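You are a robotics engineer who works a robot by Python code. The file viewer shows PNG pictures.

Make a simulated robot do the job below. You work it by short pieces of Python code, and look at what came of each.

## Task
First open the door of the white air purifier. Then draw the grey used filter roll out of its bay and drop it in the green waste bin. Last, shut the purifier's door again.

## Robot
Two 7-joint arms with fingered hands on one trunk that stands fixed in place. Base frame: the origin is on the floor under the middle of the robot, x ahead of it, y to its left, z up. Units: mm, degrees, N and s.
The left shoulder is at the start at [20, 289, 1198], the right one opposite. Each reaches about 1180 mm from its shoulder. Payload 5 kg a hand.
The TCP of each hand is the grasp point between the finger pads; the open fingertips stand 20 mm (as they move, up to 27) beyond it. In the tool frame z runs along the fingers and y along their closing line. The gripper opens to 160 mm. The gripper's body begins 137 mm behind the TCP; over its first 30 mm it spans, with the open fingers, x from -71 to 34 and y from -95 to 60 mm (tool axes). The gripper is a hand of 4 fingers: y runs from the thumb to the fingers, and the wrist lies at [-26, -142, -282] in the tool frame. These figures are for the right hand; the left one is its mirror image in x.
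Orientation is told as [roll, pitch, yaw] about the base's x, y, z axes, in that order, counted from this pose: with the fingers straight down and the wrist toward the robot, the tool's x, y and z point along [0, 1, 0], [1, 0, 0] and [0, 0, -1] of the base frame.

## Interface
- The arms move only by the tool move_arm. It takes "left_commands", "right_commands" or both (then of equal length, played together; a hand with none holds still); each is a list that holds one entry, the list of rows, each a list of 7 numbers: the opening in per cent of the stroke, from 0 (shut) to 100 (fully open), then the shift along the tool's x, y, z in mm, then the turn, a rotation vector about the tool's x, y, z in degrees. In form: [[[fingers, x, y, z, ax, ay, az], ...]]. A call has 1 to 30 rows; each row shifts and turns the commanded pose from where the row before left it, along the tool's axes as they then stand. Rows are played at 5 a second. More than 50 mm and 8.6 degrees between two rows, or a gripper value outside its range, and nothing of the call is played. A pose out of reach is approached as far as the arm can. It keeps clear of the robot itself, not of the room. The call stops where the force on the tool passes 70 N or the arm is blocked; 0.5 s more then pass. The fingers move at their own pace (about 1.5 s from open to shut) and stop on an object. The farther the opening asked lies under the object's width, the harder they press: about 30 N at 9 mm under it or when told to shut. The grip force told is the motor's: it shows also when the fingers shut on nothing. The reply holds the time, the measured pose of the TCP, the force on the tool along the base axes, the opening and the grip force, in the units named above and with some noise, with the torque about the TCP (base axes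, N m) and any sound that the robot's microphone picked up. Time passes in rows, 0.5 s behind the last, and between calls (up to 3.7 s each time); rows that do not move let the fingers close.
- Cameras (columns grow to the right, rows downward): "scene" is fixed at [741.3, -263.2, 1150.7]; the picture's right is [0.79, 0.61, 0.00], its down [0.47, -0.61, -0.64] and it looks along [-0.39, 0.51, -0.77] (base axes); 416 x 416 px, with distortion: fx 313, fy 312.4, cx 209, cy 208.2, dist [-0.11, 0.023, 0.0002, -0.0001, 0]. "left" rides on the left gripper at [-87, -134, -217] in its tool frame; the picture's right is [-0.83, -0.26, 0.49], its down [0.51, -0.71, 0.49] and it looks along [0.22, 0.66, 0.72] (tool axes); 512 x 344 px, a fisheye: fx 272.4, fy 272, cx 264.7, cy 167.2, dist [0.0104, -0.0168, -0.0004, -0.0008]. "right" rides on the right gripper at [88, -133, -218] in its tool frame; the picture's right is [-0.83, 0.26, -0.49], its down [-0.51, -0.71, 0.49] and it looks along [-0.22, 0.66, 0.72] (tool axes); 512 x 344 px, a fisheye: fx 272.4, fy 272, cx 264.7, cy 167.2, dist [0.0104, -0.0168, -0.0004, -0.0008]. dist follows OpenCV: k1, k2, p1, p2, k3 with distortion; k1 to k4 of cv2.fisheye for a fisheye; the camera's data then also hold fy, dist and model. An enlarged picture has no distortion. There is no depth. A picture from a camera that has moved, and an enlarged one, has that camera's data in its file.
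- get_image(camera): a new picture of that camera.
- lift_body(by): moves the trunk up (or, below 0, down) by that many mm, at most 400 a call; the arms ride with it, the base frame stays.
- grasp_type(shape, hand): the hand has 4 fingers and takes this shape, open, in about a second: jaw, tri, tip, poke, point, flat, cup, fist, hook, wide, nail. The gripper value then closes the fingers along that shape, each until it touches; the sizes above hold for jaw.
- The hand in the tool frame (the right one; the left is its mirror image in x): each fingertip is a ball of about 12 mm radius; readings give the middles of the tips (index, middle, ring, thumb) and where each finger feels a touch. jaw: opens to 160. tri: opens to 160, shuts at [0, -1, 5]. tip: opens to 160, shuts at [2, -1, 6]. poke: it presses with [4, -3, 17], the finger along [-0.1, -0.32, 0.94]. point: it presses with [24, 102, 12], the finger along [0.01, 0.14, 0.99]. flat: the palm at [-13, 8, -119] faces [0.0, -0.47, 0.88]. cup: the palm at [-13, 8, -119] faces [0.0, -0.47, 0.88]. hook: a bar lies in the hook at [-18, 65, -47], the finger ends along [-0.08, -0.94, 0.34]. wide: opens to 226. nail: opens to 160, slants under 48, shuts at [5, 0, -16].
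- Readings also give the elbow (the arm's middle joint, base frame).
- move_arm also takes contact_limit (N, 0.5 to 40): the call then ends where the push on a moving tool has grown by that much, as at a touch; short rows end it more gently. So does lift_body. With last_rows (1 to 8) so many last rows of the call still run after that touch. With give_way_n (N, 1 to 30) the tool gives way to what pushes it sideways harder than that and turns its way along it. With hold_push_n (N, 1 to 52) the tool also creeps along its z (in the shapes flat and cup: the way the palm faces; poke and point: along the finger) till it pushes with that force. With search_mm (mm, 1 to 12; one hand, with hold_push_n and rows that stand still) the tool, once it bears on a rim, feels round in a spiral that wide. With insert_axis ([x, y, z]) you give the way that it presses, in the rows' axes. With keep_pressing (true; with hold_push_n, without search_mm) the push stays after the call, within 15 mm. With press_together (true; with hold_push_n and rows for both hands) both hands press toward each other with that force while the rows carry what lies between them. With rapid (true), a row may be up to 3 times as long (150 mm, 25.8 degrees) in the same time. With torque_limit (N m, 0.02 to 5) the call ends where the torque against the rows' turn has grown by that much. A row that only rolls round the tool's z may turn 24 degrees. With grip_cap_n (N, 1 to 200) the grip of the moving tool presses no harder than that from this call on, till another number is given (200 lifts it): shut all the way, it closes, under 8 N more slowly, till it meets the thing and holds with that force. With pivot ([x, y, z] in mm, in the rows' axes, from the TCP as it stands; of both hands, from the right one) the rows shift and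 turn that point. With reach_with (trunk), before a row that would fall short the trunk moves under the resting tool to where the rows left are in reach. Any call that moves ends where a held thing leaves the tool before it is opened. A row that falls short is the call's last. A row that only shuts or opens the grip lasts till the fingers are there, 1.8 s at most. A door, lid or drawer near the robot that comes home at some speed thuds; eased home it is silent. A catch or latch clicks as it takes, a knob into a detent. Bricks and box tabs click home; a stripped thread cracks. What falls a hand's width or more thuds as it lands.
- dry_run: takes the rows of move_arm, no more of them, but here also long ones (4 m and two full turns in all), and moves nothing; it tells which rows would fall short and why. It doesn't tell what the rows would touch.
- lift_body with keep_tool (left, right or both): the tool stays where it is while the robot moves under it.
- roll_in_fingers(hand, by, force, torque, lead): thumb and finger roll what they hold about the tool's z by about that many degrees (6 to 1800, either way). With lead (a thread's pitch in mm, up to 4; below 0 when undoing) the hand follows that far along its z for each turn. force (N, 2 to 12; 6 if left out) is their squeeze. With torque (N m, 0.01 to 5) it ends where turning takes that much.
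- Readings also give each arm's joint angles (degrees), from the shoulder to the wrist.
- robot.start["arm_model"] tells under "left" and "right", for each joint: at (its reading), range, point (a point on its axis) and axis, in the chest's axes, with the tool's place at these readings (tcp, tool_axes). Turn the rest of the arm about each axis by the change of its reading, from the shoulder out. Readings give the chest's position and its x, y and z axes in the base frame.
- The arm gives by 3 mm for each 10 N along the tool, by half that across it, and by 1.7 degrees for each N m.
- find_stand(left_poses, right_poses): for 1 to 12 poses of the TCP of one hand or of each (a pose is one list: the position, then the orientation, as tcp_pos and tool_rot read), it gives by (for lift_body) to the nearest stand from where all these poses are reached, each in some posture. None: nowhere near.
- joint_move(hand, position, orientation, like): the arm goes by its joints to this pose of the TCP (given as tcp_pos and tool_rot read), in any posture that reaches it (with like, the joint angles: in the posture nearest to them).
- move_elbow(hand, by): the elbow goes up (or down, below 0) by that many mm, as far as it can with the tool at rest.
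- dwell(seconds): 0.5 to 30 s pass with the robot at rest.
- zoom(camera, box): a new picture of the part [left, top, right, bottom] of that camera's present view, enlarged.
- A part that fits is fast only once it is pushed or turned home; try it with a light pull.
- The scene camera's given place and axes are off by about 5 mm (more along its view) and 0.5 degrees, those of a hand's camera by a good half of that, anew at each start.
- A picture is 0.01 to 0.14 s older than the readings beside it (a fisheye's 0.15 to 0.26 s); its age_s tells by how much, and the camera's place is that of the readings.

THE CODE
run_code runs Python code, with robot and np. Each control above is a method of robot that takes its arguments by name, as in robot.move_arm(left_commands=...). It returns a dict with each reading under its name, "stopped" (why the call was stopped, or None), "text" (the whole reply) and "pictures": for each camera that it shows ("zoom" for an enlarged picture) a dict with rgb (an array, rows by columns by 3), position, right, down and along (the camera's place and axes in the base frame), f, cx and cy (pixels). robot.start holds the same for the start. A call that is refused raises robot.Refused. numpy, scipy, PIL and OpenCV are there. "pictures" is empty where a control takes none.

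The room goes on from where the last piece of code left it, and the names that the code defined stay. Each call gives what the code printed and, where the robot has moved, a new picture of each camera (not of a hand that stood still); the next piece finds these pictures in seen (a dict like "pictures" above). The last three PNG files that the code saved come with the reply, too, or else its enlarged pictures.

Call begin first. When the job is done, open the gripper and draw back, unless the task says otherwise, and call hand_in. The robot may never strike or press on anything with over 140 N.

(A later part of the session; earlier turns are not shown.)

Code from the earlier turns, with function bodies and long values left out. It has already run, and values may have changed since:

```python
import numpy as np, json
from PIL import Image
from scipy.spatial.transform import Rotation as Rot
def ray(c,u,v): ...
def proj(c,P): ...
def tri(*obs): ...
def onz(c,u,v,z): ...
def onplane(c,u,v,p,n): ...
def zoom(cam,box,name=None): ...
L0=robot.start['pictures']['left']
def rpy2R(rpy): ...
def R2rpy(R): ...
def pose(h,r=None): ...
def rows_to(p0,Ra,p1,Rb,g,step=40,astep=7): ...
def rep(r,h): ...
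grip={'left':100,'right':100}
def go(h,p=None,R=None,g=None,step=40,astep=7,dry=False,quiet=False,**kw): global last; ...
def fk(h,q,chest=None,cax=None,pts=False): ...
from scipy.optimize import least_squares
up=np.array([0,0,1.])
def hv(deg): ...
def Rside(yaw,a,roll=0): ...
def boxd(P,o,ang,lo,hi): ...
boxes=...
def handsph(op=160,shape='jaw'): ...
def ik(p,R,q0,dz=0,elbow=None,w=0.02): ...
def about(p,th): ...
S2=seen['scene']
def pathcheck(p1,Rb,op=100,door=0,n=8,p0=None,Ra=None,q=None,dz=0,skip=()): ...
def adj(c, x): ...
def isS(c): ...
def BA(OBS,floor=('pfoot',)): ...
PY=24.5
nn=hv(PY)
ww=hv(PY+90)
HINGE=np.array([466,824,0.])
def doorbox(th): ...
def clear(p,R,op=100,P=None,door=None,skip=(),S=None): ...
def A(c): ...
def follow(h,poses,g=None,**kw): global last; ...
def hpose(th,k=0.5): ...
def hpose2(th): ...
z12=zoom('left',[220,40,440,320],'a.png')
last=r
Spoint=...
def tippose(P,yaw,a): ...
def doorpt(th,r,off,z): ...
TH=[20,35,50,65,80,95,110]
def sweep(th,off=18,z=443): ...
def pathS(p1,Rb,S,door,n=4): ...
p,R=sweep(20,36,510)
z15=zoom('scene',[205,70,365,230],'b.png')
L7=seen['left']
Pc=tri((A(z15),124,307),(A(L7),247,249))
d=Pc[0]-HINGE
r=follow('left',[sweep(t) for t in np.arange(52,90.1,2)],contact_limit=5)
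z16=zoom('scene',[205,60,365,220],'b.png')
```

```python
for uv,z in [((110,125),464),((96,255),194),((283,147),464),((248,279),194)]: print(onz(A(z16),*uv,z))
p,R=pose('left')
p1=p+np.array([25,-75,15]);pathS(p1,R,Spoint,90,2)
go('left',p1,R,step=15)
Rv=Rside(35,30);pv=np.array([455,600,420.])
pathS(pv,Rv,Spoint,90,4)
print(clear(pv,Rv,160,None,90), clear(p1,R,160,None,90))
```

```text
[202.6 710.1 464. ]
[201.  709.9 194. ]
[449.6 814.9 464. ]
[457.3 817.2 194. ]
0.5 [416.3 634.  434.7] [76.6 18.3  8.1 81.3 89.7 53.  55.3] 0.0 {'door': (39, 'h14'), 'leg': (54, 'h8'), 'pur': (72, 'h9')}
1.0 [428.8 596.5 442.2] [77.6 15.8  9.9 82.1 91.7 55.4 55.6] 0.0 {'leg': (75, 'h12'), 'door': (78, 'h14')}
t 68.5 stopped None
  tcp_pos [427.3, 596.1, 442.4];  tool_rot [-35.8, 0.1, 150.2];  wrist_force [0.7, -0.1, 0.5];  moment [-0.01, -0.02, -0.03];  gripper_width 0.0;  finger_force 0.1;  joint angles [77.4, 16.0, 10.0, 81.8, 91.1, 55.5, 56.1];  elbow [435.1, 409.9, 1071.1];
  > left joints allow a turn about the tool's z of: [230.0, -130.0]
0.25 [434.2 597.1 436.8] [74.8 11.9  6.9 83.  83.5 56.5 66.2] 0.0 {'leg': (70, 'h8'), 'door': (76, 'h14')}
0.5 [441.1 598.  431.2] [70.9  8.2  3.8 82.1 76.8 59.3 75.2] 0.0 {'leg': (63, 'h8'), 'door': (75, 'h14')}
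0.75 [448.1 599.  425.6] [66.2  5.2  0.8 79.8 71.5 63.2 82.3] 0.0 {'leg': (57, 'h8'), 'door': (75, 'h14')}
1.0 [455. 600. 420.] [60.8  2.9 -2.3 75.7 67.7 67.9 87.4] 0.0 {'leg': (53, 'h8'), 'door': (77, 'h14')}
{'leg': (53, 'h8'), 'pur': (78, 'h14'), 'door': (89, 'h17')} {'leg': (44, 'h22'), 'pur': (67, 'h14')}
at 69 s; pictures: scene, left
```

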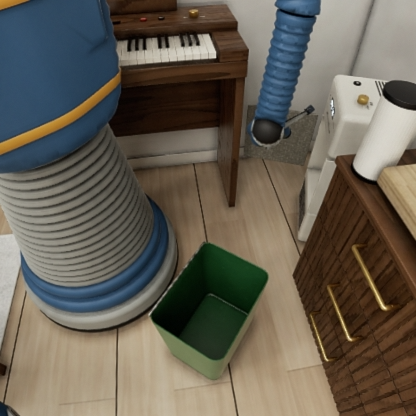

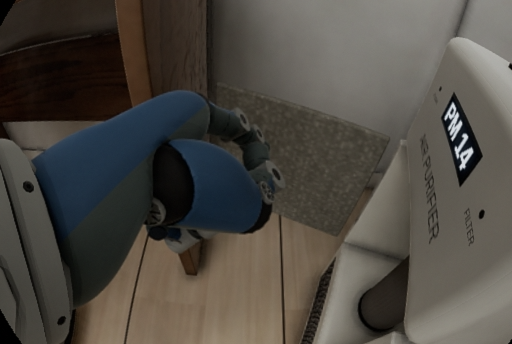

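```python
L8=seen['left']
z17=zoom('left',[300,200,444,344])
go('left',[455,590,420],Rside(35,30),step=15,astep=5)
r=robot.grasp_type(shape='jaw',hand='left');last=r;grip['left']=70
go('left',[460,580,330],Rside(35,15),step=15,astep=4,dry=True)
pathcheck([465,580,340],Rside(35,20),120,door=90,n=2)
z18=zoom('left',[250,100,470,344],'a.png')
```

```text
t 70.5 stopped None
  tcp_pos [454.9, 590.3, 420.5];  tool_rot [-59.8, -0.1, 125.1];  wrist_force [-1.4, -0.2, -0.1];  moment [-0.05, 0.0, -0.03];  gripper_width 0.0;  finger_force 0.2;  joint angles [60.6, 1.1, -3.5, 74.9, 69.9, 67.2, 87.2];  elbow [392.4, 300.2, 950.4];
  > left joints allow a turn about the tool's z of: [180.0, -110.0]
left hand would fall short: row 7 (row 7: the arm is stretched; short by 5.0 mm and 1.0 degrees; the last pose is in reach with the trunk moved by -100.0 mm; with reach_with the robot looks for a place from which the rows are in reach)
left fingertips at the last pose, as now bent (base frame): [[415.0, 658.0, 339.0], [412.0, 652.0, 309.0], [408.0, 639.0, 282.0], [515.0, 509.0, 330.0]]
0.5 [459.8 585.4 380.1] [51.6  0.5 -2.8 60.8 72.4 70.1 84.5] [348.1 291.7 895.2] 0.0 {'leg': (61, 'h8'), 'pur': (83, 'h14')}
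1.0 [465. 580. 340.] [39.   0.5 -1.8 38.1 74.9 72.2 77.2] [273.6 291.2 830.7] 0.0 {'leg': (68, 'h8'), 'pur': (81, 'h14')}
at 72 s; pictures: scene, left, a.png
```

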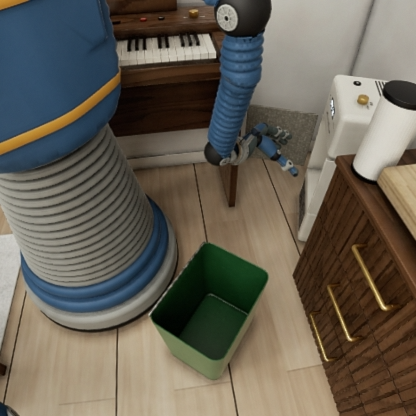

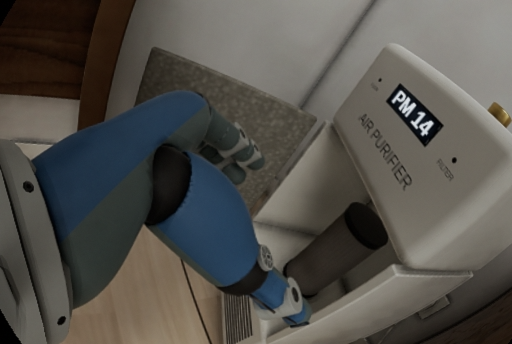

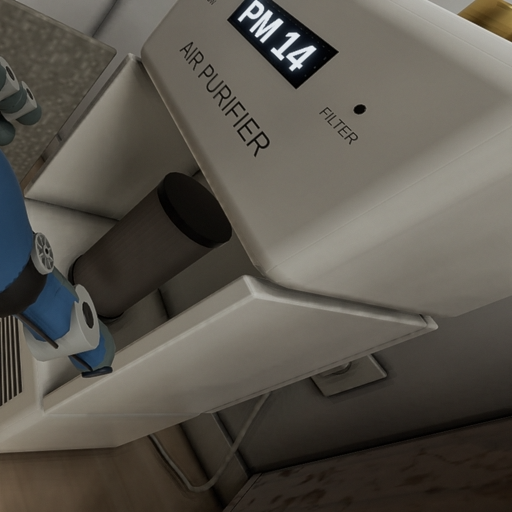

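```python
L9=seen['left']
def sil(c,u,v):
    o,d=ray(c,u,v);t=-(o[:2]@d[:2])/(d[:2]@d[:2]);P=o+t*d;return round(np.hypot(*P[:2])),P
for uv in [(107,2),(117,50),(121,85),(113,115),(110,127),(130,165),(150,197),(165,215),(178,250)]: print(uv,sil(A(S2),*uv))
print('keys front',[onz(A(S2),*uv,735) for uv in [(214,58),(125,64)]],'front edge',[onz(A(S2),*uv,735) for uv in [(246,62),(122,70)]])
print('cap',tri((A(z18),197,209),(A(z12),280,237)))
zoom('scene',[40,0,260,160],'b.png');
```

```text
(107, 2) (230, array([137.3, 184.8, 950. ]))
(117, 50) (230, array([137.2, 184.8, 847. ]))
(121, 85) (222, array([130.2, 179.5, 758.4]))
(113, 115) (183, array([100.2, 153.7, 672.8]))
(110, 127) (167, array([ 88.2, 141.9, 635.6]))
(130, 165) (194, array([107.9, 160.8, 489. ]))
(150, 197) (232, array([138.8, 185.9, 336.4]))
(165, 215) (271, array([173.5, 208.6, 238.4]))
(178, 250) (298, array([198.9, 222.1,   1.6]))
keys front [array([199.8, 477.3, 735. ]), array([  8.2, 298.4, 735. ])] front edge [array([290.2, 511.3, 735. ]), array([ 29.7, 267.2, 735. ])]
cap (array([625.8, 751.7, 388. ]), [1.2, 1.2])
at 72 s; pictures: b.png
```

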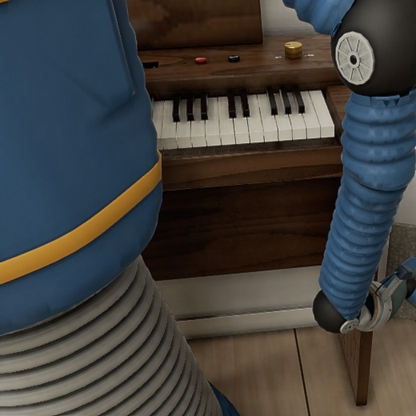

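```python
def camat(p,R):
    return dict(position=p+R@np.array([-87,-134,-217.]),right=R@np.array([-0.8344,-0.26,0.486]),down=R@np.array([0.5065,-0.7085,0.491]),along=R@np.array([0.2173,0.656,0.7225]),f=272.4,fy=272.,cx=264.7,cy=167.2,dist=L0['dist'],model='fisheye')
G=np.array([-100,170,750.])
for yaw in (70,90,110,130):
  for a in (60,75,90):
    p=np.array([430,680,850.]);R=Rside(yaw,a);c=camat(p,R)
    q,P,e=ik(p,R,[120,25,10,110,110,50,30])
    print(yaw,a,c['position'],proj(c,G),q,round(e,1),clear(p,R,100,P,90))
```

```text
70 60 [ 544.6  603.  1081.4] [-13.  175.6] [135.3  25.   -8.5 113.6 110.9  61.9  26.9] 0.0 {}
70 75 [ 565.5  660.4 1082.1] [ 29.1 211.1] [139.9  35.3  -6.8 106.9 117.3  69.    6.6] 0.0 {}
70 90 [ 585.7  715.9 1067. ] [ 76.1 234.4] [140.5  44.9  -2.9  97.3 122.6  79.5 -10.9] 0.0 {}
90 60 [ 564.   646.8 1081.4] [ 45.6 114.1] [131.3  30.2  -3.7 100.7 124.6  73.8  28.8] 0.0 {}
90 75 [ 564.   707.9 1082.1] [ 74.  143.1] [136.1  40.   -2.3  96.4 127.5  78.4  13.9] 0.0 {}
90 90 [ 564.  767. 1067.] [107.4 163.4] [137.8  49.5   0.8  89.4 130.7  85.8  -0.1] 0.0 {}
110 60 [ 567.3  694.7 1081.4] [115.6  72.4] [126.6  35.3   0.3  87.6 135.2  84.1  34. ] 0.0 {}
110 75 [ 546.4  752.  1082.1] [132.1  89.3] [132.5  44.6   1.2  86.6 136.4  85.4  23.1] 0.0 {}
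110 90 [ 526.2  807.6 1067. ] [152.  101.3] [136.4  54.    3.1  83.1 138.2  89.2  12. ] 0.0 {}
130 60 [ 554.   740.7 1081.4] [190.8  48.7] [122.   40.6   4.   75.3 144.3  92.4  41.8] 0.0 {}
130 75 [ 514.7  787.5 1082.1] [199.5  49.9] [129.9  49.3   3.9  78.4 144.5  89.7  33.9] 0.0 {}
130 90 [ 476.7  832.8 1067. ] [208.3  49. ] [137.4  58.7   3.5  79.2 144.8  89.3  25.3] 0.0 {}
at 72 s; pictures: none, as the robot has not moved
```

```python
p0,Ra=pose('left')
pA=np.array([475,570,600.]);RA=Rside(35,45)
pB=np.array([480,620,830.]);RB=Rside(40,55)
pC=np.array([420,700,860.]);RC=Rside(122,72)
q=pathcheck(pA,RA,60,90,3);q=pathcheck(pB,RB,60,90,3,pA,RA,q);q=pathcheck(pC,RC,60,90,5,pB,RB,q)
rows=rows_to(p0,Ra,pA,RA,40)+rows_to(pA,RA,pB,RB,40)+rows_to(pB,RB,pC,RC,40);print(len(rows))
print(robot.dry_run(left_commands=[rows])['text'])
```

```text
0.33 [461.3 583.9 480.2] [72.   1.2 -3.3 90.5 67.6 64.7 87.9] [ 433.6  296.6 1029.1] 0.0 {'leg': (65, 'h8'), 'pur': (87, 'h14')}
0.67 [468.2 576.9 540.1] [ 82.5   1.8  -3.2 102.1  66.3  61.6  85.7] [ 457.8  300.5 1108.2] 0.0 {'keybed': (74, 'h8'), 'leg': (76, 'h8'), 'pur': (84, 'h14')}
1.0 [475. 570. 600.] [ 93.1   2.5  -3.3 111.2  66.5  57.8  80.8] [ 466.9  306.2 1190.3] 0.0 {'keybed': (70, 'h8'), 'pur': (81, 'h14'), 'leg': (87, 'h8')}
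0.33 [476.7 586.7 676.7] [105.3   4.5  -5.4 119.4  67.8  53.2  74.4] [ 457.8  322.3 1284.7] 0.0 {'keybed': (72, 'h8'), 'pur': (76, 'h14')}
0.67 [478.3 603.3 753.3] [117.8   5.9  -8.5 124.9  72.5  47.9  63.4] [ 427.7  334.4 1377.8] 0.0 {}
1.0 [480. 620. 830.] [130.5   7.5 -11.5 127.5  81.7  44.5  46.4] [ 377.1  348.2 1462.3] 0.0 {}
0.2 [468. 636. 836.] [133.2  16.1  -8.  119.5 102.3  51.9  32.8] [ 354.7  411.4 1468.9] 0.0 {}
0.4 [456. 652. 842.] [134.   23.5  -6.1 110.5 116.9  60.8  26. ] [ 336.6  464.7 1460.2] 0.0 {}
0.6 [444. 668. 848.] [133.7  29.8  -5.4 100.9 128.4  69.6  23.2] [ 322.   508.2 1443.3] 0.0 {}
0.8 [432. 684. 854.] [132.7  35.5  -5.5  90.9 138.2  77.9  22.9] [ 308.3  545.8 1421.4] 0.0 {}
1.0 [420. 700. 860.] [131.2  41.1  -5.8  80.9 147.1  85.8  24.7] [ 293.5  579.9 1396. ] 0.0 {}
23
every row is in reach
left fingertips at the last pose, as now bent (base frame): [[336.0, 663.0, 858.0], [350.0, 638.0, 848.0], [366.0, 613.0, 843.0], [498.0, 751.0, 856.0]]
at 72 s; pictures: scene
```

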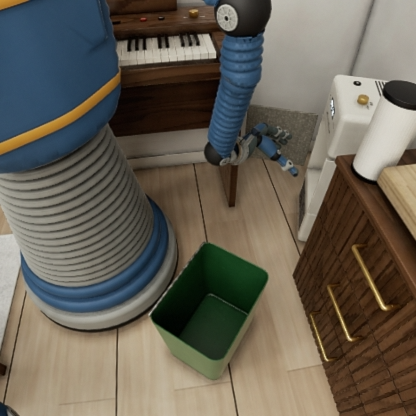

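```python
go('left',g=40,quiet=True)
go('left',pA,RA,g=40,step=25,astep=5,quiet=True)
go('left',pB,RB,step=30,astep=5,quiet=True)
go('left',pC,RC,step=30,astep=6)
z19=zoom('left',[90,0,270,130],'a.png')
```

```text
t 82.5 stopped None
  tcp_pos [419.3, 700.7, 860.3];  tool_rot [-18.6, 0.4, -147.9];  wrist_force [-0.7, -0.1, 0.9];  moment [0.0, 0.02, 0.01];  gripper_width 64.0;  finger_force 0.1;  joint angles [131.9, 42.4, -4.4, 81.9, 144.7, 85.7, 27.2];  elbow [288.3, 592.3, 1392.3];
  > left joints allow a turn about the tool's z of: [360.0, -170.0]
at 83 s; pictures: scene, left, a.png
```

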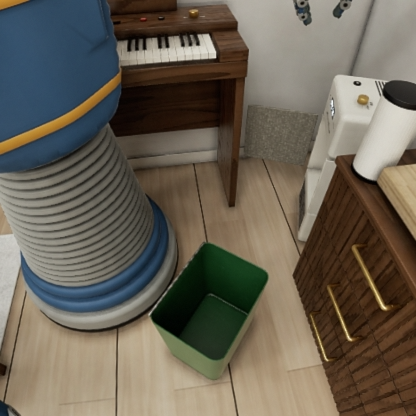

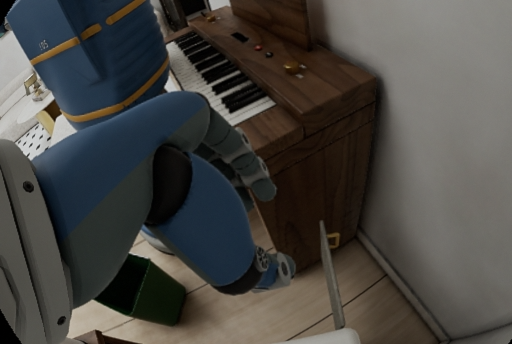

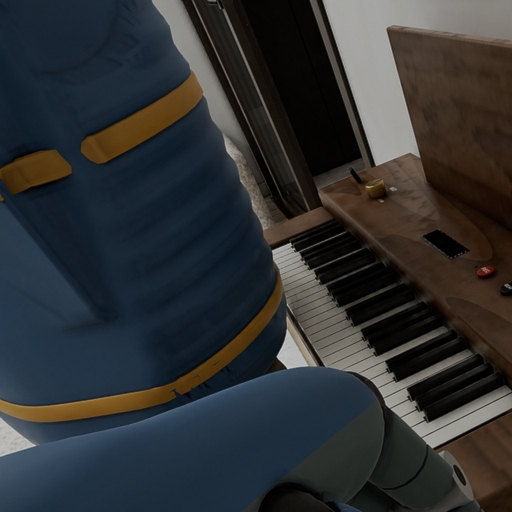

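```python
L10=seen['left']
z20=zoom('left',[135,30,205,110],'a.png')
sdir=hv(135.8);fdir=hv(45.8)
c=A(z19);print(c['position'],c['position']@sdir)
for uv in [(160,20),(194,72),(215,125),(245,190),(268,245),(282,280),(287,315),(282,345),(272,366)]:
    for al in (-60,0,60):
        P=onplane(c,*uv,fdir*al,fdir);print(uv,al,round(P@sdir),round(P[2]),end=' | ')
    print()
print('red',tri((c,485,271),(A(S2),143,18)),'knob',tri((A(L10),291,68),(A(S2),193,12)))
P=tri((A(L10),234,126),(A(S2),216,57));print('key corner',P,P[0]@sdir)
for z in (700,720,740):
    print(z,[ (round(onz(c,*uv,z)@sdir),round(onz(c,*uv,z)@fdir)) for uv in [(288,322),(305,355),(272,252),(290,305),(324,364)]])
```

```text
[ 521.1  783.1 1096.5] 172.38145308094238
(160, 20) -60 237 1051 | (160, 20) 0 233 1054 | (160, 20) 60 229 1057 | 
(194, 72) -60 246 1000 | (194, 72) 0 242 1005 | (194, 72) 60 237 1011 | 
(215, 125) -60 241 944 | (215, 125) 0 236 954 | (215, 125) 60 232 963 | 
(245, 190) -60 238 866 | (245, 190) 0 234 880 | (245, 190) 60 230 894 | 
(268, 245) -60 232 790 | (268, 245) 0 228 809 | (268, 245) 60 225 827 | 
(282, 280) -60 227 736 | (282, 280) 0 224 758 | (282, 280) 60 220 780 | 
(287, 315) -60 208 683 | (287, 315) 0 206 708 | (287, 315) 60 204 734 | 
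(282, 345) -60 177 641 | (282, 345) 0 176 669 | (282, 345) 60 176 697 | 
(272, 366) -60 144 615 | (272, 366) 0 146 644 | (272, 366) 60 147 674 | 
red (array([-115.1,  505.8,  781.6]), [3.1, 3.1]) knob (array([  6. , 624.8, 788.9]), [4.2, 4.2])
key corner (array([160.8, 527.4, 722.3]), [13.9, 13.9]) 252.38914469118188
700 [(202, 5), (197, 126), (248, -304), (220, -50), (213, 172)]
720 [(200, 51), (196, 166), (244, -242), (217, -1), (211, 210)]
740 [(199, 97), (195, 206), (240, -180), (215, 48), (209, 248)]
at 83 s; pictures: a.png
```

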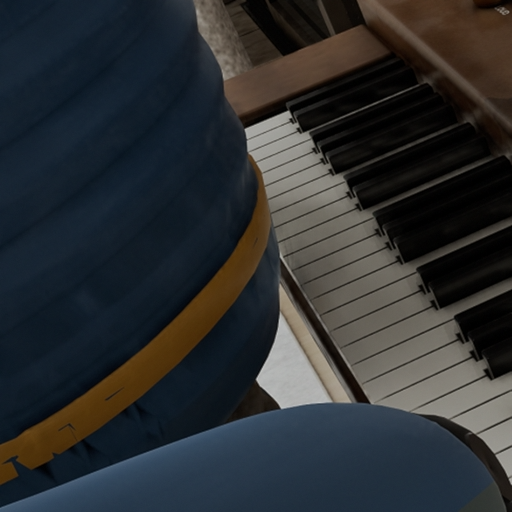

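```python
z21=zoom('scene',[112,10,252,90],'a.png')
z22=zoom('left',[160,50,310,160],'b.png')
Image.fromarray(z17['rgb']).save('c.png')
```

```text
at 83 s; pictures: a.png, b.png, c.png
```

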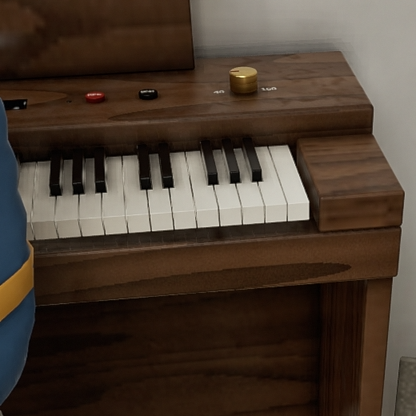

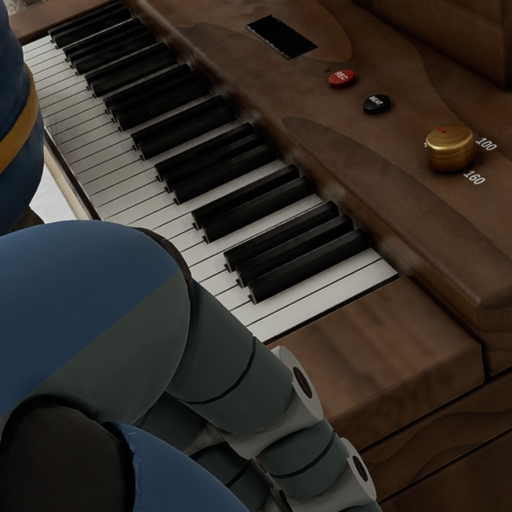

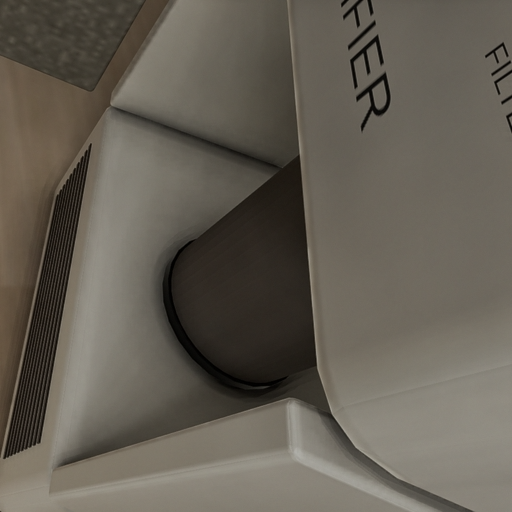

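```python
a,b=A(z21),A(z22)
for nm,u1,u2 in [('rec',(95,96),(341,77)),('beat',(148,93),(376,102)),('knob',(243,72),(450,137)),('keyback',(288,146),(398,276)),('bk1',(257,181),(256,303)),('bk3',(213,184),(231,273)),('bk5',(146,190),(198,230)),('bk8',(56,196),(160,182)),('cheekback',(371,135),(484,383))]:
    P,e=tri((a,*u1),(b,*u2));print(nm,P,e,'s',round(P@sdir),'f',round(P@fdir))
zk=tri((a,288,146),(b,398,276))[0][2]
for uv in [(309,204),(33,222)]:
    P=onz(a,*uv,zk);print('keyfront scene',P,round(P@sdir),round(P@fdir))
for uv in [(100,217),(45,127)]:
    P=onz(b,*uv,zk);print('keyfront left',P,round(P@sdir),round(P@fdir))
def fitcircle(P):
    P=np.array(P)[:,:2];s=least_squares(lambda x:np.hypot(*(P-x[:2]).T)-x[2],[*P.mean(0),35]);return s.x,np.abs(s.fun).max()
c=A(z17)
print('bay floor corner',tri((c,111,106),(A(z18),24,198)), 'front',onz(c,111,106,198),onz(c,55,467,198))
for z in (190,200): print(z,fitcircle([onz(c,*uv,z) for uv in [(192,241),(170,265),(163,295),(175,335),(205,372),(240,390),(270,390)]]))
for z in (380,390,400,410,420,430,440):
    print(z,fitcircle([onz(A(z18),*uv,z) for uv in [(172,173),(195,179),(218,203),(232,230),(222,243),(195,230),(172,205),(165,185)]]),fitcircle([onz(A(z12),*uv,z) for uv in [(257,207),(283,216),(305,237),(314,257),(300,263),(275,251),(253,230),(247,214)]]))
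```

```text
rec [-115.3  505.7  779.5] [1.2, 1.2] s 435 f 282
beat [-73.1 548.6 779.3] [1.0, 1.0] s 435 f 342
knob [  4.3 627.5 794.1] [1.3, 1.3] s 434 f 453
keyback [ 86.5 603.6 740.8] [1.5, 1.5] s 359 f 493
bk1 [118.2 507.4 740.8] [2.8, 2.8] s 269 f 446
bk3 [ 85.4 473.6 740.5] [3.4, 3.4] s 269 f 399
bk5 [ 34.8 422.7 739.8] [2.8, 2.8] s 270 f 327
bk8 [-31.2 355.4 740.2] [2.9, 2.9] s 270 f 233
cheekback [160.4 677.4 736.5] [13.5, 13.5] s 357 f 597
keyfront scene [191.4 498.9 740.8] 211 491
keyfront scene [-11.  302.4 740.8] 219 209
keyfront left [ 24.9 325.3 740.8] 209 251
keyfront left [-121.2  179.4  740.8] 212 44
bay floor corner (array([475.2, 808.7, 203. ]), [0.6, 0.6]) front [474.3 812.6 198. ] [580.6 587.7 198. ]
190 (array([619.4, 746.7,  46.5]), np.float64(1.3152392974528837))
200 (array([617.2, 741.2,  45.5]), np.float64(1.28793974937836))
380 (array([635.6, 771.3,  47.2]), np.float64(2.685180888992811)) (array([640.5, 778.8,  49. ]), np.float64(2.838845673882382))
390 (array([625.7, 754.8,  45.1]), np.float64(2.5664000528387163)) (array([626.7, 759.1,  46.5]), np.float64(2.691130442957352))
400 (array([615.8, 738.3,  43. ]), np.float64(2.447619216642309)) (array([612.9, 739.4,  43.9]), np.float64(2.543415212384623))
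410 (array([606. , 721.8,  40.9]), np.float64(2.3288383807180324)) (array([599.1, 719.7,  41.4]), np.float64(2.395699981956305))
420 (array([596.1, 705.3,  38.8]), np.float64(2.2100575448567312)) (array([585.3, 700. ,  38.8]), np.float64(2.247984751112469))
430 (array([586.2, 688.8,  36.7]), np.float64(2.091276708511934)) (array([571.5, 680.4,  36.3]), np.float64(2.100269520730855))
440 (array([576.3, 672.3,  34.6]), np.float64(1.972495872210608)) (array([557.7, 660.7,  33.7]), np.float64(1.9525542901454926))
at 83 s; pictures: none, as the robot has not moved
```

```python
ROLL=np.array([616,740,0.]);PO=(586,575)
boxes.pop('pur')
boxes.update({'ptop':(PO,PY,(0,0,466),(240,278,645)),'pbase':(PO,PY,(0,0,0),(240,278,203)),'pR':(PO,PY,(0,0,0),(240,12,466)),'pL':(PO,PY,(0,266,0),(240,278,466))})
boxes['keybed']=((268,561),135.8,(-2,0,635),(450,1200,752))
def handsph(op=160):
    h=op/2+12
    S=[[26,-142,-282,50],[26,-108,-238,52],[22,-75,-200,48],[2,-35,-168,36],[38,-35,-168,34],[-2,0,-140,32],[42,0,-140,30],[-4,30,-118,28],[44,30,-118,28],[-87,-134,-217,24],[-50,-125,-225,16],
       [0,-60,-135,32],[0,-50-h*0.35,-85,24],[0,-28-h*0.65,-40,17],[0,-h,3,12]]
    for x in (-11,19,48):
        S+= [[x,45+h*0.25,-85,17],[x,35+h*0.65,-45,16],[x,h,5,12]]
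    return np.array(S,float)
def clear(p,R,op=100,P=None,door=None,skip=(),S=None,lim=70):
    if S is None: S=handsph(op)
    C=p+S[:,:3]@R.T;rad=S[:,3];lab=['h%d'%i for i in range(len(S))]
    if P is not None:
        ts=np.linspace(0,1,12)[:,None]
        C=np.vstack([C,P[1]+(P[3]-P[1])*ts,P[3]+(P[5]-P[3])*ts]);rad=np.r_[rad,[70]*12,np.linspace(64,48,12)];lab+=['upper']*12+['fore']*12
    B=dict(boxes)
    if door is not None: B['door']=doorbox(door)
    out={}
    for k,b in B.items():
        if k in skip: continue
        d=boxd(C,*b)-rad;i=d.argmin();out[k]=(int(d[i]),lab[i])
    rb=np.interp(C[:,2],[0,100,250,490,640,760,1000],[298,290,270,195,170,225,230]);d=np.hypot(C[:,0],C[:,1])-rb-rad
    d[C[:,2]>850]=999;i=d.argmin();out['base']=(int(d[i]),lab[i])
    return {k:v for k,v in sorted(out.items(),key=lambda kv:kv[1][0]) if v[0]<lim}
qs=[45,10,-5,30,55,60,70]
for yaw in (12,20):
  for a in (28,33):
    for roll in (0,8,-8):
      for z in (355,368):
        R=Rside(yaw,a,roll);p=ROLL+up*z
        q,P,e=ik(p,R,qs,elbow=np.array([400,330,900]))
        print(yaw,a,roll,z,'D',round(np.linalg.norm(P[5]-P[1])),q,round(e,1),clear(p,R,115,P,90,lim=45))
```

```text
12 28 0 355 D 853 [ 38.8  13.2 -21.2  26.4  60.5  43.7  77.3] 0.4 {'ptop': (17, 'h5'), 'pL': (20, 'h22'), 'door': (37, 'h21'), 'keybed': (44, 'fore'), 'pR': (44, 'h13')}
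12 28 0 368 D 842 [ 42.6  11.5 -24.   34.2  58.5  44.9  82.6] 0.2 {'ptop': (6, 'h5'), 'pL': (20, 'h22'), 'door': (37, 'h21'), 'pR': (44, 'h13')}
12 28 8 355 D 862 [ 32.   16.  -13.8  13.5  58.3  46.   64.5] 1.9 {'keybed': (4, 'fore'), 'pL': (15, 'h22'), 'ptop': (17, 'h5'), 'leg': (35, 'fore'), 'door': (35, 'h21')}
12 28 8 368 D 853 [ 37.9  13.4 -21.5  26.1  58.8  48.6  72.9] 0.4 {'ptop': (6, 'h5'), 'pL': (15, 'h22'), 'door': (35, 'h21'), 'keybed': (37, 'fore')}
12 28 -8 355 D 843 [ 43.3  11.4 -24.1  34.1  59.5  39.6  87.8] 0.2 {'ptop': (17, 'h5'), 'pL': (24, 'h16'), 'door': (41, 'h21'), 'pR': (44, 'h13')}
12 28 -8 368 D 832 [ 46.2  10.  -26.   40.1  57.3  40.4  92.2] 0.1 {'ptop': (6, 'h5'), 'pL': (24, 'h16'), 'door': (41, 'h21'), 'pR': (44, 'h13')}
12 33 0 355 D 840 [ 44.1  11.1 -25.3  35.8  59.6  40.3  79.6] 0.2 {'ptop': (5, 'h5'), 'pL': (20, 'h22'), 'door': (37, 'h21'), 'pR': (44, 'h13')}
12 33 0 368 D 829 [ 46.9   9.7 -27.2  41.5  57.6  41.   83.7] 0.1 {'ptop': (-5, 'h5'), 'pL': (20, 'h22'), 'door': (37, 'h21'), 'pR': (44, 'h13')}
12 33 8 355 D 849 [ 40.3  12.6 -23.3  29.6  59.3  44.5  71.3] 0.3 {'ptop': (5, 'h5'), 'pL': (15, 'h22'), 'door': (35, 'h21')}
12 33 8 368 D 838 [ 43.6  11.  -25.7  36.6  57.4  45.6  75.9] 0.2 {'ptop': (-5, 'h5'), 'pL': (15, 'h22'), 'door': (35, 'h21')}
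12 33 -8 355 D 831 [ 47.3   9.8 -27.2  40.6  59.1  35.4  88.2] 0.1 {'ptop': (5, 'h5'), 'pL': (25, 'h16'), 'door': (41, 'h21'), 'pR': (44, 'h13')}
12 33 -8 368 D 820 [ 49.6   8.5 -28.8  45.5  56.8  35.9  92.2] 0.1 {'ptop': (-5, 'h5'), 'pL': (25, 'h16'), 'door': (41, 'h21'), 'pR': (44, 'h13')}
20 28 0 355 D 857 [ 38.8  12.8 -15.1  22.   71.2  44.6  65. ] 0.5 {'ptop': (18, 'h5'), 'pL': (27, 'h22'), 'pR': (33, 'h12')}
20 28 0 368 D 847 [ 43.4  10.9 -19.5  31.3  69.9  45.1  71.6] 0.2 {'ptop': (8, 'h5'), 'pL': (27, 'h22'), 'pR': (33, 'h12')}
20 28 8 355 D 863 [32.8 15.  -5.3 11.3 64.1 47.4 54.2] 3.7 {'ptop': (19, 'h5'), 'pL': (22, 'h22'), 'keybed': (23, 'fore'), 'pR': (34, 'h12'), 'door': (41, 'h21')}
20 28 8 368 D 857 [ 38.4  12.6 -16.1  22.8  68.4  49.1  62.2] 0.5 {'ptop': (7, 'h7'), 'pL': (22, 'h22'), 'pR': (34, 'h12'), 'door': (41, 'h21')}
20 28 -8 355 D 848 [ 43.9  11.  -19.4  30.7  72.5  40.   75.2] 0.2 {'ptop': (14, 'h11'), 'pL': (28, 'h16'), 'pR': (33, 'h12')}
20 28 -8 368 D 837 [ 47.1   9.5 -22.   37.4  70.6  40.1  80.2] 0.1 {'ptop': (4, 'h11'), 'pL': (28, 'h16'), 'pR': (33, 'h12')}
20 33 0 355 D 845 [ 44.9  10.6 -20.8  32.8  72.4  40.6  67.4] 0.2 {'ptop': (6, 'h5'), 'pL': (27, 'h22'), 'pR': (33, 'h12')}
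20 33 0 368 D 834 [ 47.9   9.2 -23.2  39.   70.6  40.7  72.1] 0.1 {'ptop': (-3, 'h5'), 'pL': (27, 'h22'), 'pR': (33, 'h12')}
20 33 8 355 D 853 [ 40.9  12.  -18.3  26.5  70.2  45.   60. ] 0.3 {'ptop': (6, 'h5'), 'pL': (21, 'h22'), 'pR': (34, 'h12'), 'door': (42, 'h21')}
20 33 8 368 D 842 [ 44.7  10.3 -21.5  34.3  68.7  45.4  65.4] 0.2 {'ptop': (-3, 'h5'), 'pL': (21, 'h22'), 'pR': (34, 'h12'), 'door': (42, 'h21')}
20 33 -8 355 D 837 [ 48.1   9.5 -23.1  37.6  74.1  35.4  74.6] 0.1 {'ptop': (3, 'h11'), 'pL': (28, 'h16'), 'pR': (33, 'h12')}
20 33 -8 368 D 826 [ 50.7   8.1 -25.2  42.8  72.   35.2  79. ] 0.1 {'ptop': (-7, 'h11'), 'pL': (28, 'h16'), 'pR': (33, 'h12')}
at 83 s; pictures: none, as the robot has not moved
```

```python
go('left',pB,RB,step=30,astep=6,quiet=True)
go('left',pA,RA,step=30,astep=5,quiet=True)
W1=(np.array([480,610,400.]),Rside(28,28))
pathcheck(*W1,64,90,3)
go('left',*W1,g=70,step=25,astep=5)
W2=(np.array([535,705,362.]),Rside(19,28));W3=(ROLL+up*358,Rside(15,28))
q=pathcheck(*W2,115,90,4);q=pathcheck(*W3,115,90,4,*W2,q)
rows=rows_to(*pose('left'),*W2,70,20)+rows_to(*W2,*W3,70,10)
print(robot.dry_run(left_commands=[rows])['text'])
z23=zoom('left',[240,110,440,344],'a.png')
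```

```text
0.33 [478.  583.4 533.1] [ 81.5   8.6   1.7 101.   59.6  68.2  83.3] [ 452.8  351.1 1099.9] 0.0 {}
0.67 [479.  596.7 466.6] [69.4  7.5  0.9 87.6 57.6 70.5 86.5] [ 423.6  343.4 1011.7] 0.0 {'ptop': (69, 'h14'), 'pR': (69, 'h14')}
1.0 [480. 610. 400.] [56.4  6.8  0.4 69.8 57.3 71.4 86.3] [371.4 338.7 925.2] 0.0 {'pR': (67, 'h14')}
t 91.0 stopped None
  tcp_pos [477.0, 611.4, 399.7];  tool_rot [-61.9, -0.2, 117.6];  wrist_force [-0.9, -1.1, -0.4];  moment [-0.02, 0.01, -0.02];  gripper_width 112.0;  finger_force 0.2;  joint angles [55.8, 7.0, 0.4, 68.5, 57.0, 71.5, 85.9];  elbow [370.0, 341.5, 921.8];
  > left joints allow a turn about the tool's z of: [210.0, -110.0]
0.25 [491.5 634.8 390.3] [54.6  8.4 -1.3 66.  54.3 68.9 85.7] [359.9 351.7 915.7] 0.0 {'pR': (46, 'h14')}
0.5 [506.  658.2 380.9] [52.7  9.8 -2.8 61.5 52.  66.  85. ] [348.8 363.7 905.9] 0.0 {'pR': (34, 'h14'), 'door': (63, 'h22')}
0.75 [520.5 681.6 371.4] [50.4 11.3 -4.1 56.3 50.  62.9 84.2] [335.1 376.1 894.6] 0.0 {'pR': (33, 'h14'), 'door': (46, 'h22'), 'pL': (58, 'h16'), 'ptop': (62, 'h16'), 'leg': (69, 'h1')}
1.0 [535. 705. 362.] [47.6 12.9 -5.2 50.  48.3 59.4 83.1] [317.8 389.1 881.6] 0.0 {'door': (29, 'h22'), 'pL': (31, 'h16'), 'pR': (46, 'h14'), 'ptop': (59, 'h16'), 'leg': (61, 'h1'), 'keybed': (63, 'fore')}
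0.25 [555.2 713.8 361. ] [46.7 13.6 -5.4 45.8 48.3 56.9 81. ] [311.7 394.4 877.8] 0.0 {'pL': (26, 'h19'), 'door': (28, 'h22'), 'pR': (42, 'h13'), 'ptop': (47, 'h15'), 'keybed': (62, 'fore')}
0.5 [575.5 722.5 360. ] [45.4 14.3 -5.4 40.9 48.5 54.1 78.6] [303.3 400.  872.3] 0.0 {'pL': (23, 'h22'), 'door': (28, 'h22'), 'ptop': (37, 'h7'), 'pR': (41, 'h13'), 'keybed': (61, 'fore')}
0.75 [595.8 731.2 359. ] [43.5 15.2 -5.1 34.9 49.1 51.  75.6] [291.3 406.  864.3] 0.0 {'pL': (23, 'h22'), 'ptop': (25, 'h7'), 'door': (36, 'h22'), 'pR': (40, 'h12'), 'keybed': (57, 'fore')}
1.0 [616. 740. 358.] [40.5 16.1 -4.2 26.6 50.6 47.2 71.1] [271.9 412.6 851.8] 0.0 {'ptop': (15, 'h5'), 'pL': (22, 'h22'), 'pR': (40, 'h12'), 'door': (40, 'h21'), 'keybed': (45, 'fore'), 'leg': (68, 'fore')}
every row is in reach
left fingertips at the last pose, as now bent (base frame): [[609.0, 808.0, 364.0], [596.0, 805.0, 337.0], [579.0, 801.0, 315.0], [640.0, 674.0, 356.0]]
at 91 s; pictures: scene, left, a.png
```

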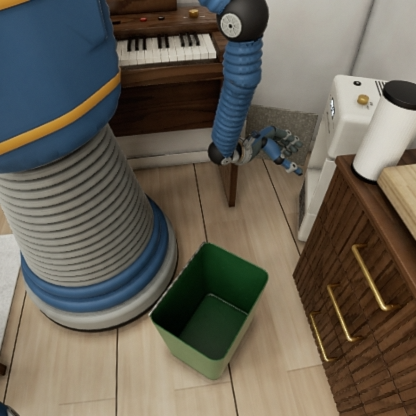

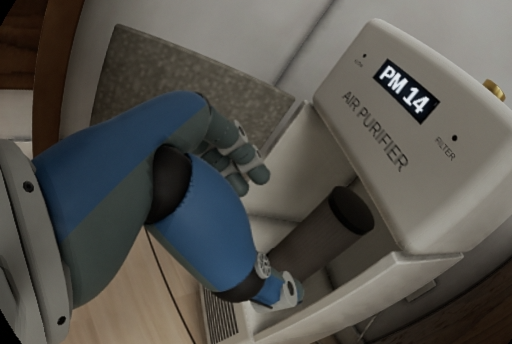

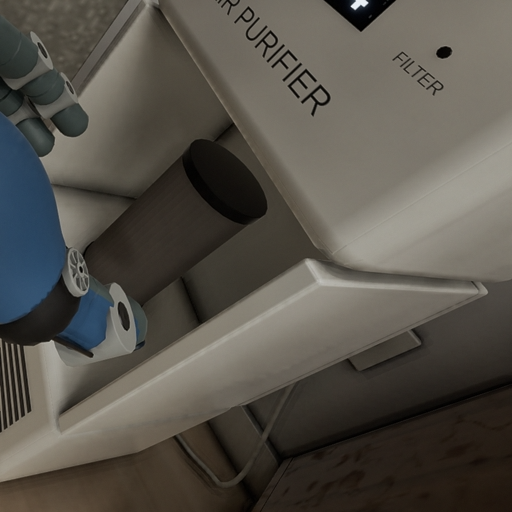

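```python
from PIL import ImageDraw
def overlay(c,name,roll=None,extra=()):
    im=Image.fromarray(c['rgb']).resize((c['rgb'].shape[1]*2,c['rgb'].shape[0]*2),Image.LANCZOS);d=ImageDraw.Draw(im);a=A(c)
    pts=list(extra)
    if roll is not None:
        for z in (roll[2],roll[2]+200): pts+=[np.array([roll[0],roll[1],z])+43.5*hv(t) for t in range(0,360,15)]
    for P in pts:
        u,v=proj(a,P)*2;d.ellipse([u-2,v-2,u+2,v+2],fill=(255,0,0))
    im.save(name)
O=np.array([*PO,0.])
edge=[O+ww*w+up*466 for w in np.linspace(0,278,15)]+[O+ww*w+up*z for w in (0,278) for z in np.linspace(203,466,10)]
W2=(np.array([530,697,362.]),Rside(19,28))
go('left',*W2,g=74,step=15,astep=3,contact_limit=6)
z24=zoom('left',[200,80,420,330])
overlay(z24,'a.png',(616,740,200),edge)
z25=zoom('scene',[215,60,365,220],'b.png')
```

```text
t 96.0 stopped None
  tcp_pos [530.9, 696.9, 361.4];  tool_rot [-62.0, 0.0, 109.0];  wrist_force [-0.5, -0.2, 0.5];  moment [0.01, 0.01, 0.02];  gripper_width 118.2;  finger_force 0.1;  joint angles [47.3, 12.9, -4.1, 49.3, 48.3, 60.2, 82.5];  elbow [316.4, 390.9, 878.8];
  > left joints allow a turn about the tool's z of: [30.0, -100.0]
at 96 s; pictures: scene, left, a.png, b.png
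```

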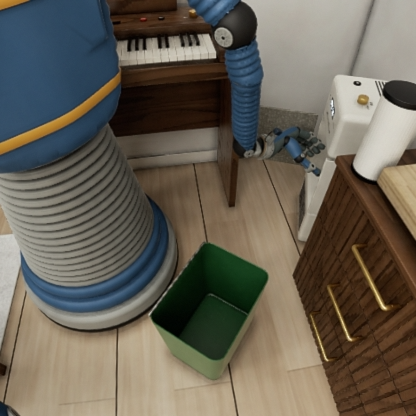

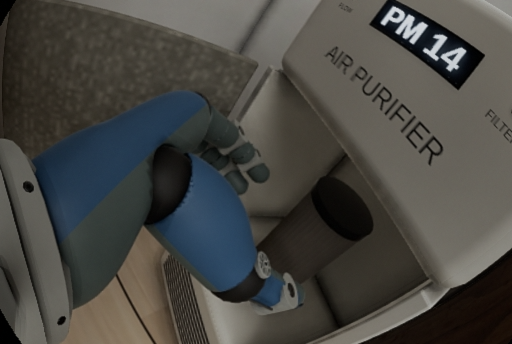

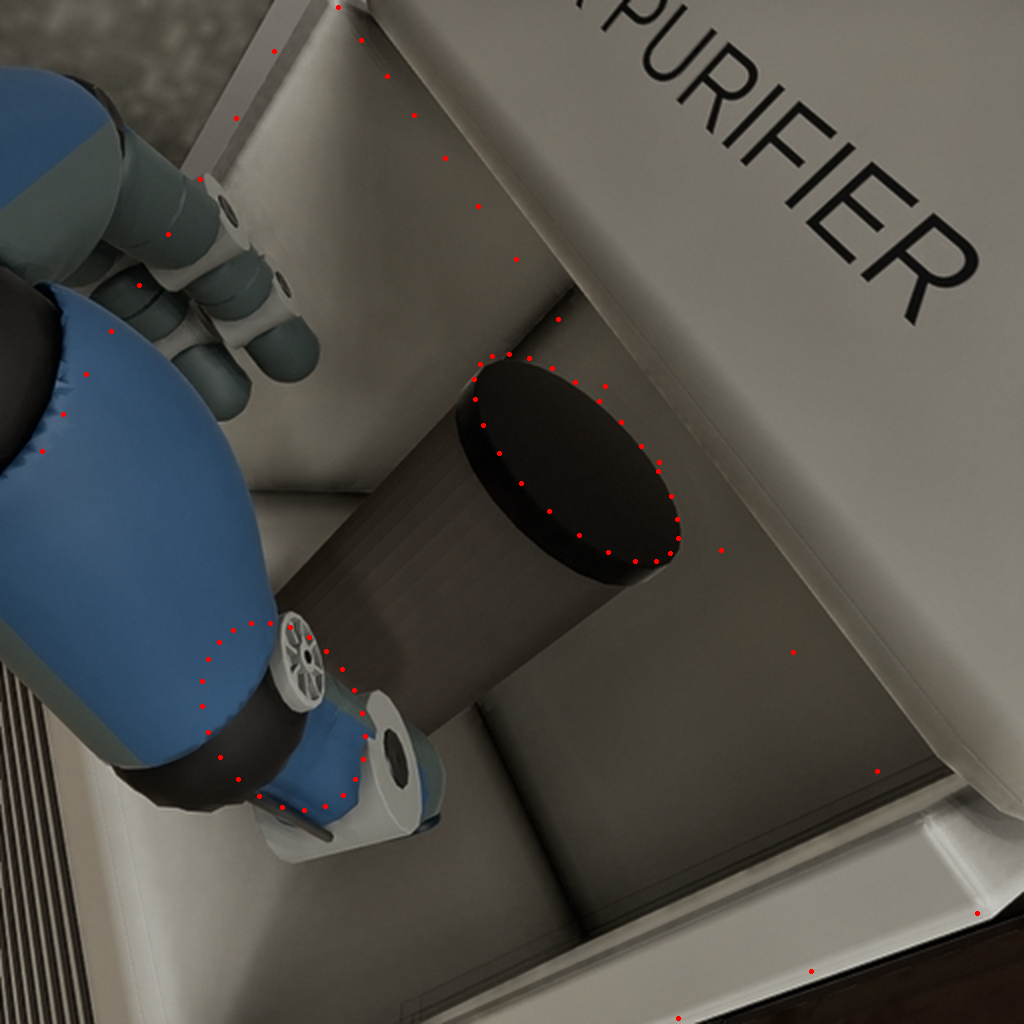

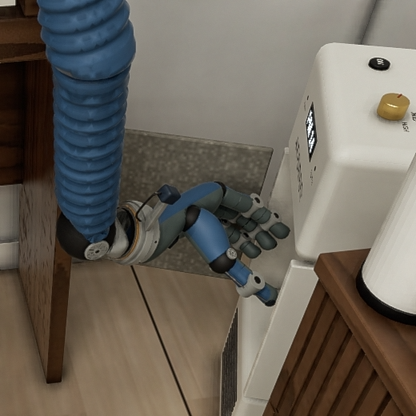

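```python
Rr=Rside(16,28)
Wa=(ROLL-62*hv(18)+up*359,Rr);Wb=(ROLL-2*hv(16)+up*358,Rr)
q=pathcheck(*Wa,118,90,2);pathcheck(*Wb,118,90,3,*Wa,q)
r=go('left',*Wa,step=10,astep=3,contact_limit=5)
if not r['stopped']: r=go('left',*Wb,step=8,contact_limit=5)
print(r['chest position'])
z24=zoom('left',[180,100,380,320],'a.png')
z25=zoom('scene',[235,80,365,220],'b.png')
```

```text
0.5 [544.  708.9 360.2] [47.  13.6 -5.1 48.1 46.6 58.5 82.7] [313.1 394.3 878.6] 0.0 {'pL': (26, 'h16'), 'door': (26, 'h22'), 'pR': (44, 'h14'), 'ptop': (54, 'h15'), 'keybed': (58, 'fore'), 'leg': (62, 'h1')}
1.0 [557.  720.8 359. ] [45.8 14.6 -5.8 44.5 45.6 56.3 82.1] [305.  401.6 873.8] 0.0 {'pL': (17, 'h19'), 'door': (20, 'h22'), 'ptop': (45, 'h15'), 'pR': (48, 'h13'), 'keybed': (50, 'fore'), 'leg': (57, 'fore')}
0.33 [576.  727.  358.7] [44.9 15.  -5.2 40.1 46.8 53.8 79. ] [299.  404.9 869.8] 0.0 {'pL': (18, 'h22'), 'door': (23, 'h22'), 'ptop': (36, 'h7'), 'pR': (45, 'h13'), 'keybed': (54, 'fore'), 'leg': (68, 'fore')}
0.67 [595.1 733.2 358.3] [43.4 15.6 -4.4 34.6 48.4 51.1 75.3] [289.8 408.4 863.6] 0.0 {'pL': (20, 'h22'), 'ptop': (25, 'h7'), 'door': (34, 'h22'), 'pR': (42, 'h12'), 'keybed': (55, 'fore')}
1.0 [614.1 739.4 358. ] [41.  16.1 -3.  27.4 50.7 47.9 70.4] [274.9 412.  853.4] 0.0 {'ptop': (17, 'h5'), 'pL': (22, 'h22'), 'pR': (39, 'h12'), 'door': (40, 'h21'), 'keybed': (48, 'fore')}
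t 98.8 stopped None
  tcp_pos [557.2, 721.6, 357.3];  tool_rot [-61.9, 0.2, 106.2];  wrist_force [-0.2, 0.4, -0.6];  moment [-0.02, 0.0, -0.01];  gripper_width 118.2;  finger_force 0.0;  joint angles [45.0, 14.7, -5.1, 42.3, 46.2, 55.8, 80.7];  elbow [300.4, 406.1, 869.2];
  > left joints allow a turn about the tool's z of: [20.0, -100.0]
t 102.4 stopped None
  tcp_pos [615.3, 739.3, 360.1];  tool_rot [-62.0, 0.1, 106.1];  wrist_force [0.7, 0.3, 0.0];  moment [0.04, -0.02, -0.01];  gripper_width 118.2;  finger_force 0.0;  joint angles [40.5, 16.4, -1.8, 25.7, 50.9, 47.7, 69.1];  elbow [274.2, 415.4, 846.7];
  > left joints allow a turn about the tool's z of: [0.0, -140.0]
[7.5, 0.4, 1196.9]
at 102 s; pictures: scene, left, a.png, b.png
```

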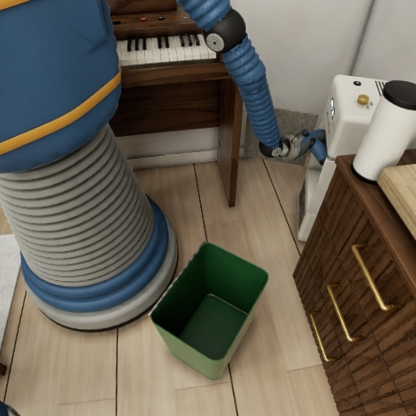

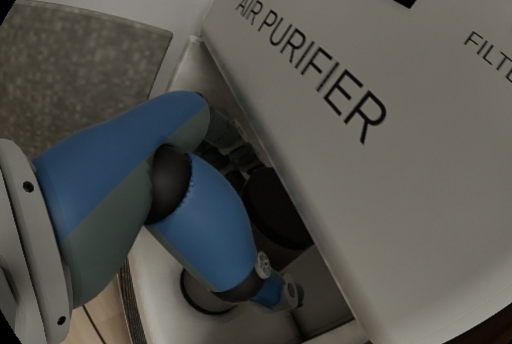

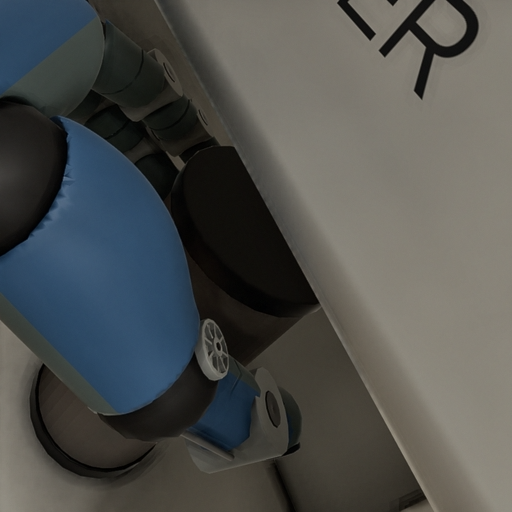

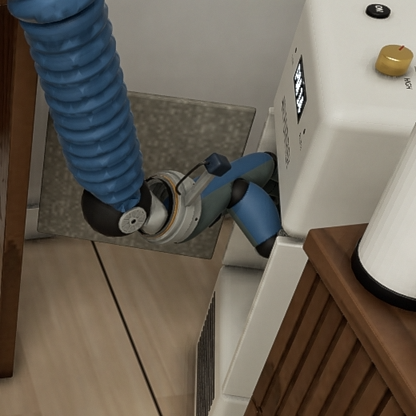

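```python
r=robot.move_arm(left_commands=[[[g,0,0,0,0,0,0] for g in (68,62,57,52,45,35,35,35)]],grip_cap_n=18);last=r;grip['left']=35;rep(r,'left');print(r['left_fingertips'],r.get('left_mean force'))
z24=zoom('left',[160,100,360,320],'a.png')
```

```text
t 105.4 stopped None
  tcp_pos [615.3, 739.4, 359.8];  tool_rot [-61.9, 0.1, 106.2];  wrist_force [1.0, -0.2, -0.4];  moment [0.01, 0.02, -0.01];  gripper_width 83.1;  finger_force 17.9;  joint angles [40.5, 16.4, -1.8, 25.6, 51.0, 47.7, 69.0];  elbow [274.2, 415.4, 846.7];
  > left_touch: [[-9.2, 45.2, 5.8], [19.1, 44.4, 7.6], [45.5, 40.6, 6.1], [-0.3, -44.1, 4.8]]
  > left joints allow a turn about the tool's z of: [0.0, -140.0]
[[-10.6, 54.9, 6.2], [18.8, 54.7, 6.2], [47.4, 49.6, 1.2], [-0.3, -53.7, 5.2]] [0.07, 0.13, 0.08]
at 105 s; pictures: scene, left, a.png
```

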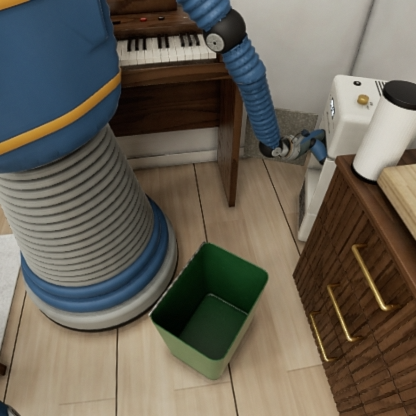

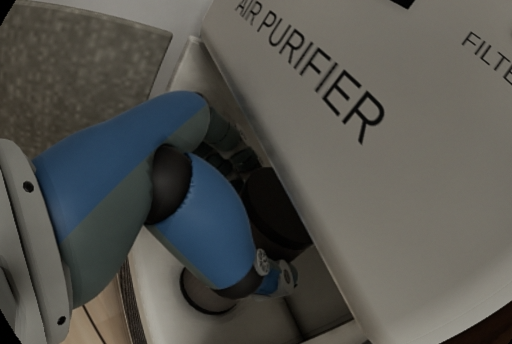

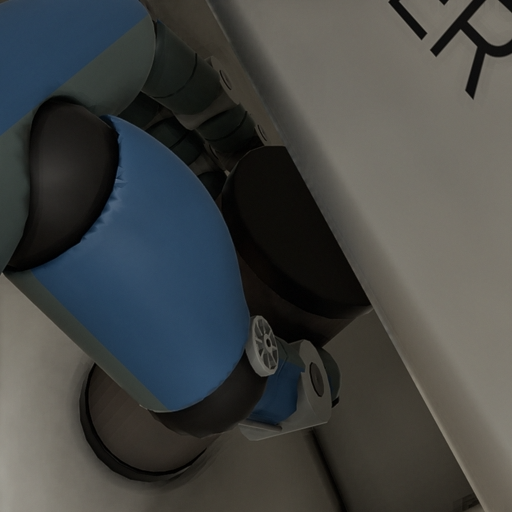

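```python
p,R=pose('left')
r=follow('left',[(p+up*3-2*nn,R),(p+up*6-6*nn,R),(p+up*8-14*nn,R)],contact_limit=10)
d=robot.dwell(seconds=1);last=d;print(d.get('left_mean force'),d['left_wrist_force'],d['left_moment'])
if not r['stopped']:
    r=go('left',[556,712,373],Rside(19,28),step=8,astep=2,contact_limit=6)
z24=zoom('left',[160,100,360,320],'a.png')
z25=zoom('scene',[235,80,365,220],'b.png')
```

```text
t 107.4 stopped None
  tcp_pos [602.3, 732.0, 368.2];  tool_rot [-61.9, 0.1, 106.2];  wrist_force [1.0, 0.3, -2.2];  moment [-0.01, 0.0, 0.04];  gripper_width 83.0;  finger_force 17.5;  joint angles [44.9, 15.1, -6.0, 35.8, 49.8, 50.8, 75.5];  elbow [298.3, 408.6, 871.3];
  > left_touch: [[-9.8, 45.2, 5.7], [19.7, 44.8, 7.0], [46.2, 40.7, 5.6], [0.3, -43.7, 5.1]]
  > left joints allow a turn about the tool's z of: [10.0, -150.0]
[0.1, -0.09, -1.72] [-0.1, 0.0, -1.9] [-0.02, 0.05, 0.01]
t 110.8 stopped None
  tcp_pos [554.0, 713.5, 372.1];  tool_rot [-62.0, -0.4, 108.8];  wrist_force [0.6, -0.3, -1.7];  moment [0.03, 0.01, 0.03];  gripper_width 83.0;  finger_force 18.0;  joint angles [48.6, 13.5, -5.7, 48.2, 48.7, 57.8, 81.3];  elbow [322.7, 397.0, 884.0];
  > left_touch: [[-9.8, 44.7, 5.8], [18.7, 45.3, 6.4], [45.7, 40.7, 6.1], [0.4, -44.0, 4.9]]
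  > left joints allow a turn about the tool's z of: [30.0, -100.0]
at 111 s; pictures: scene, left, a.png, b.png
```

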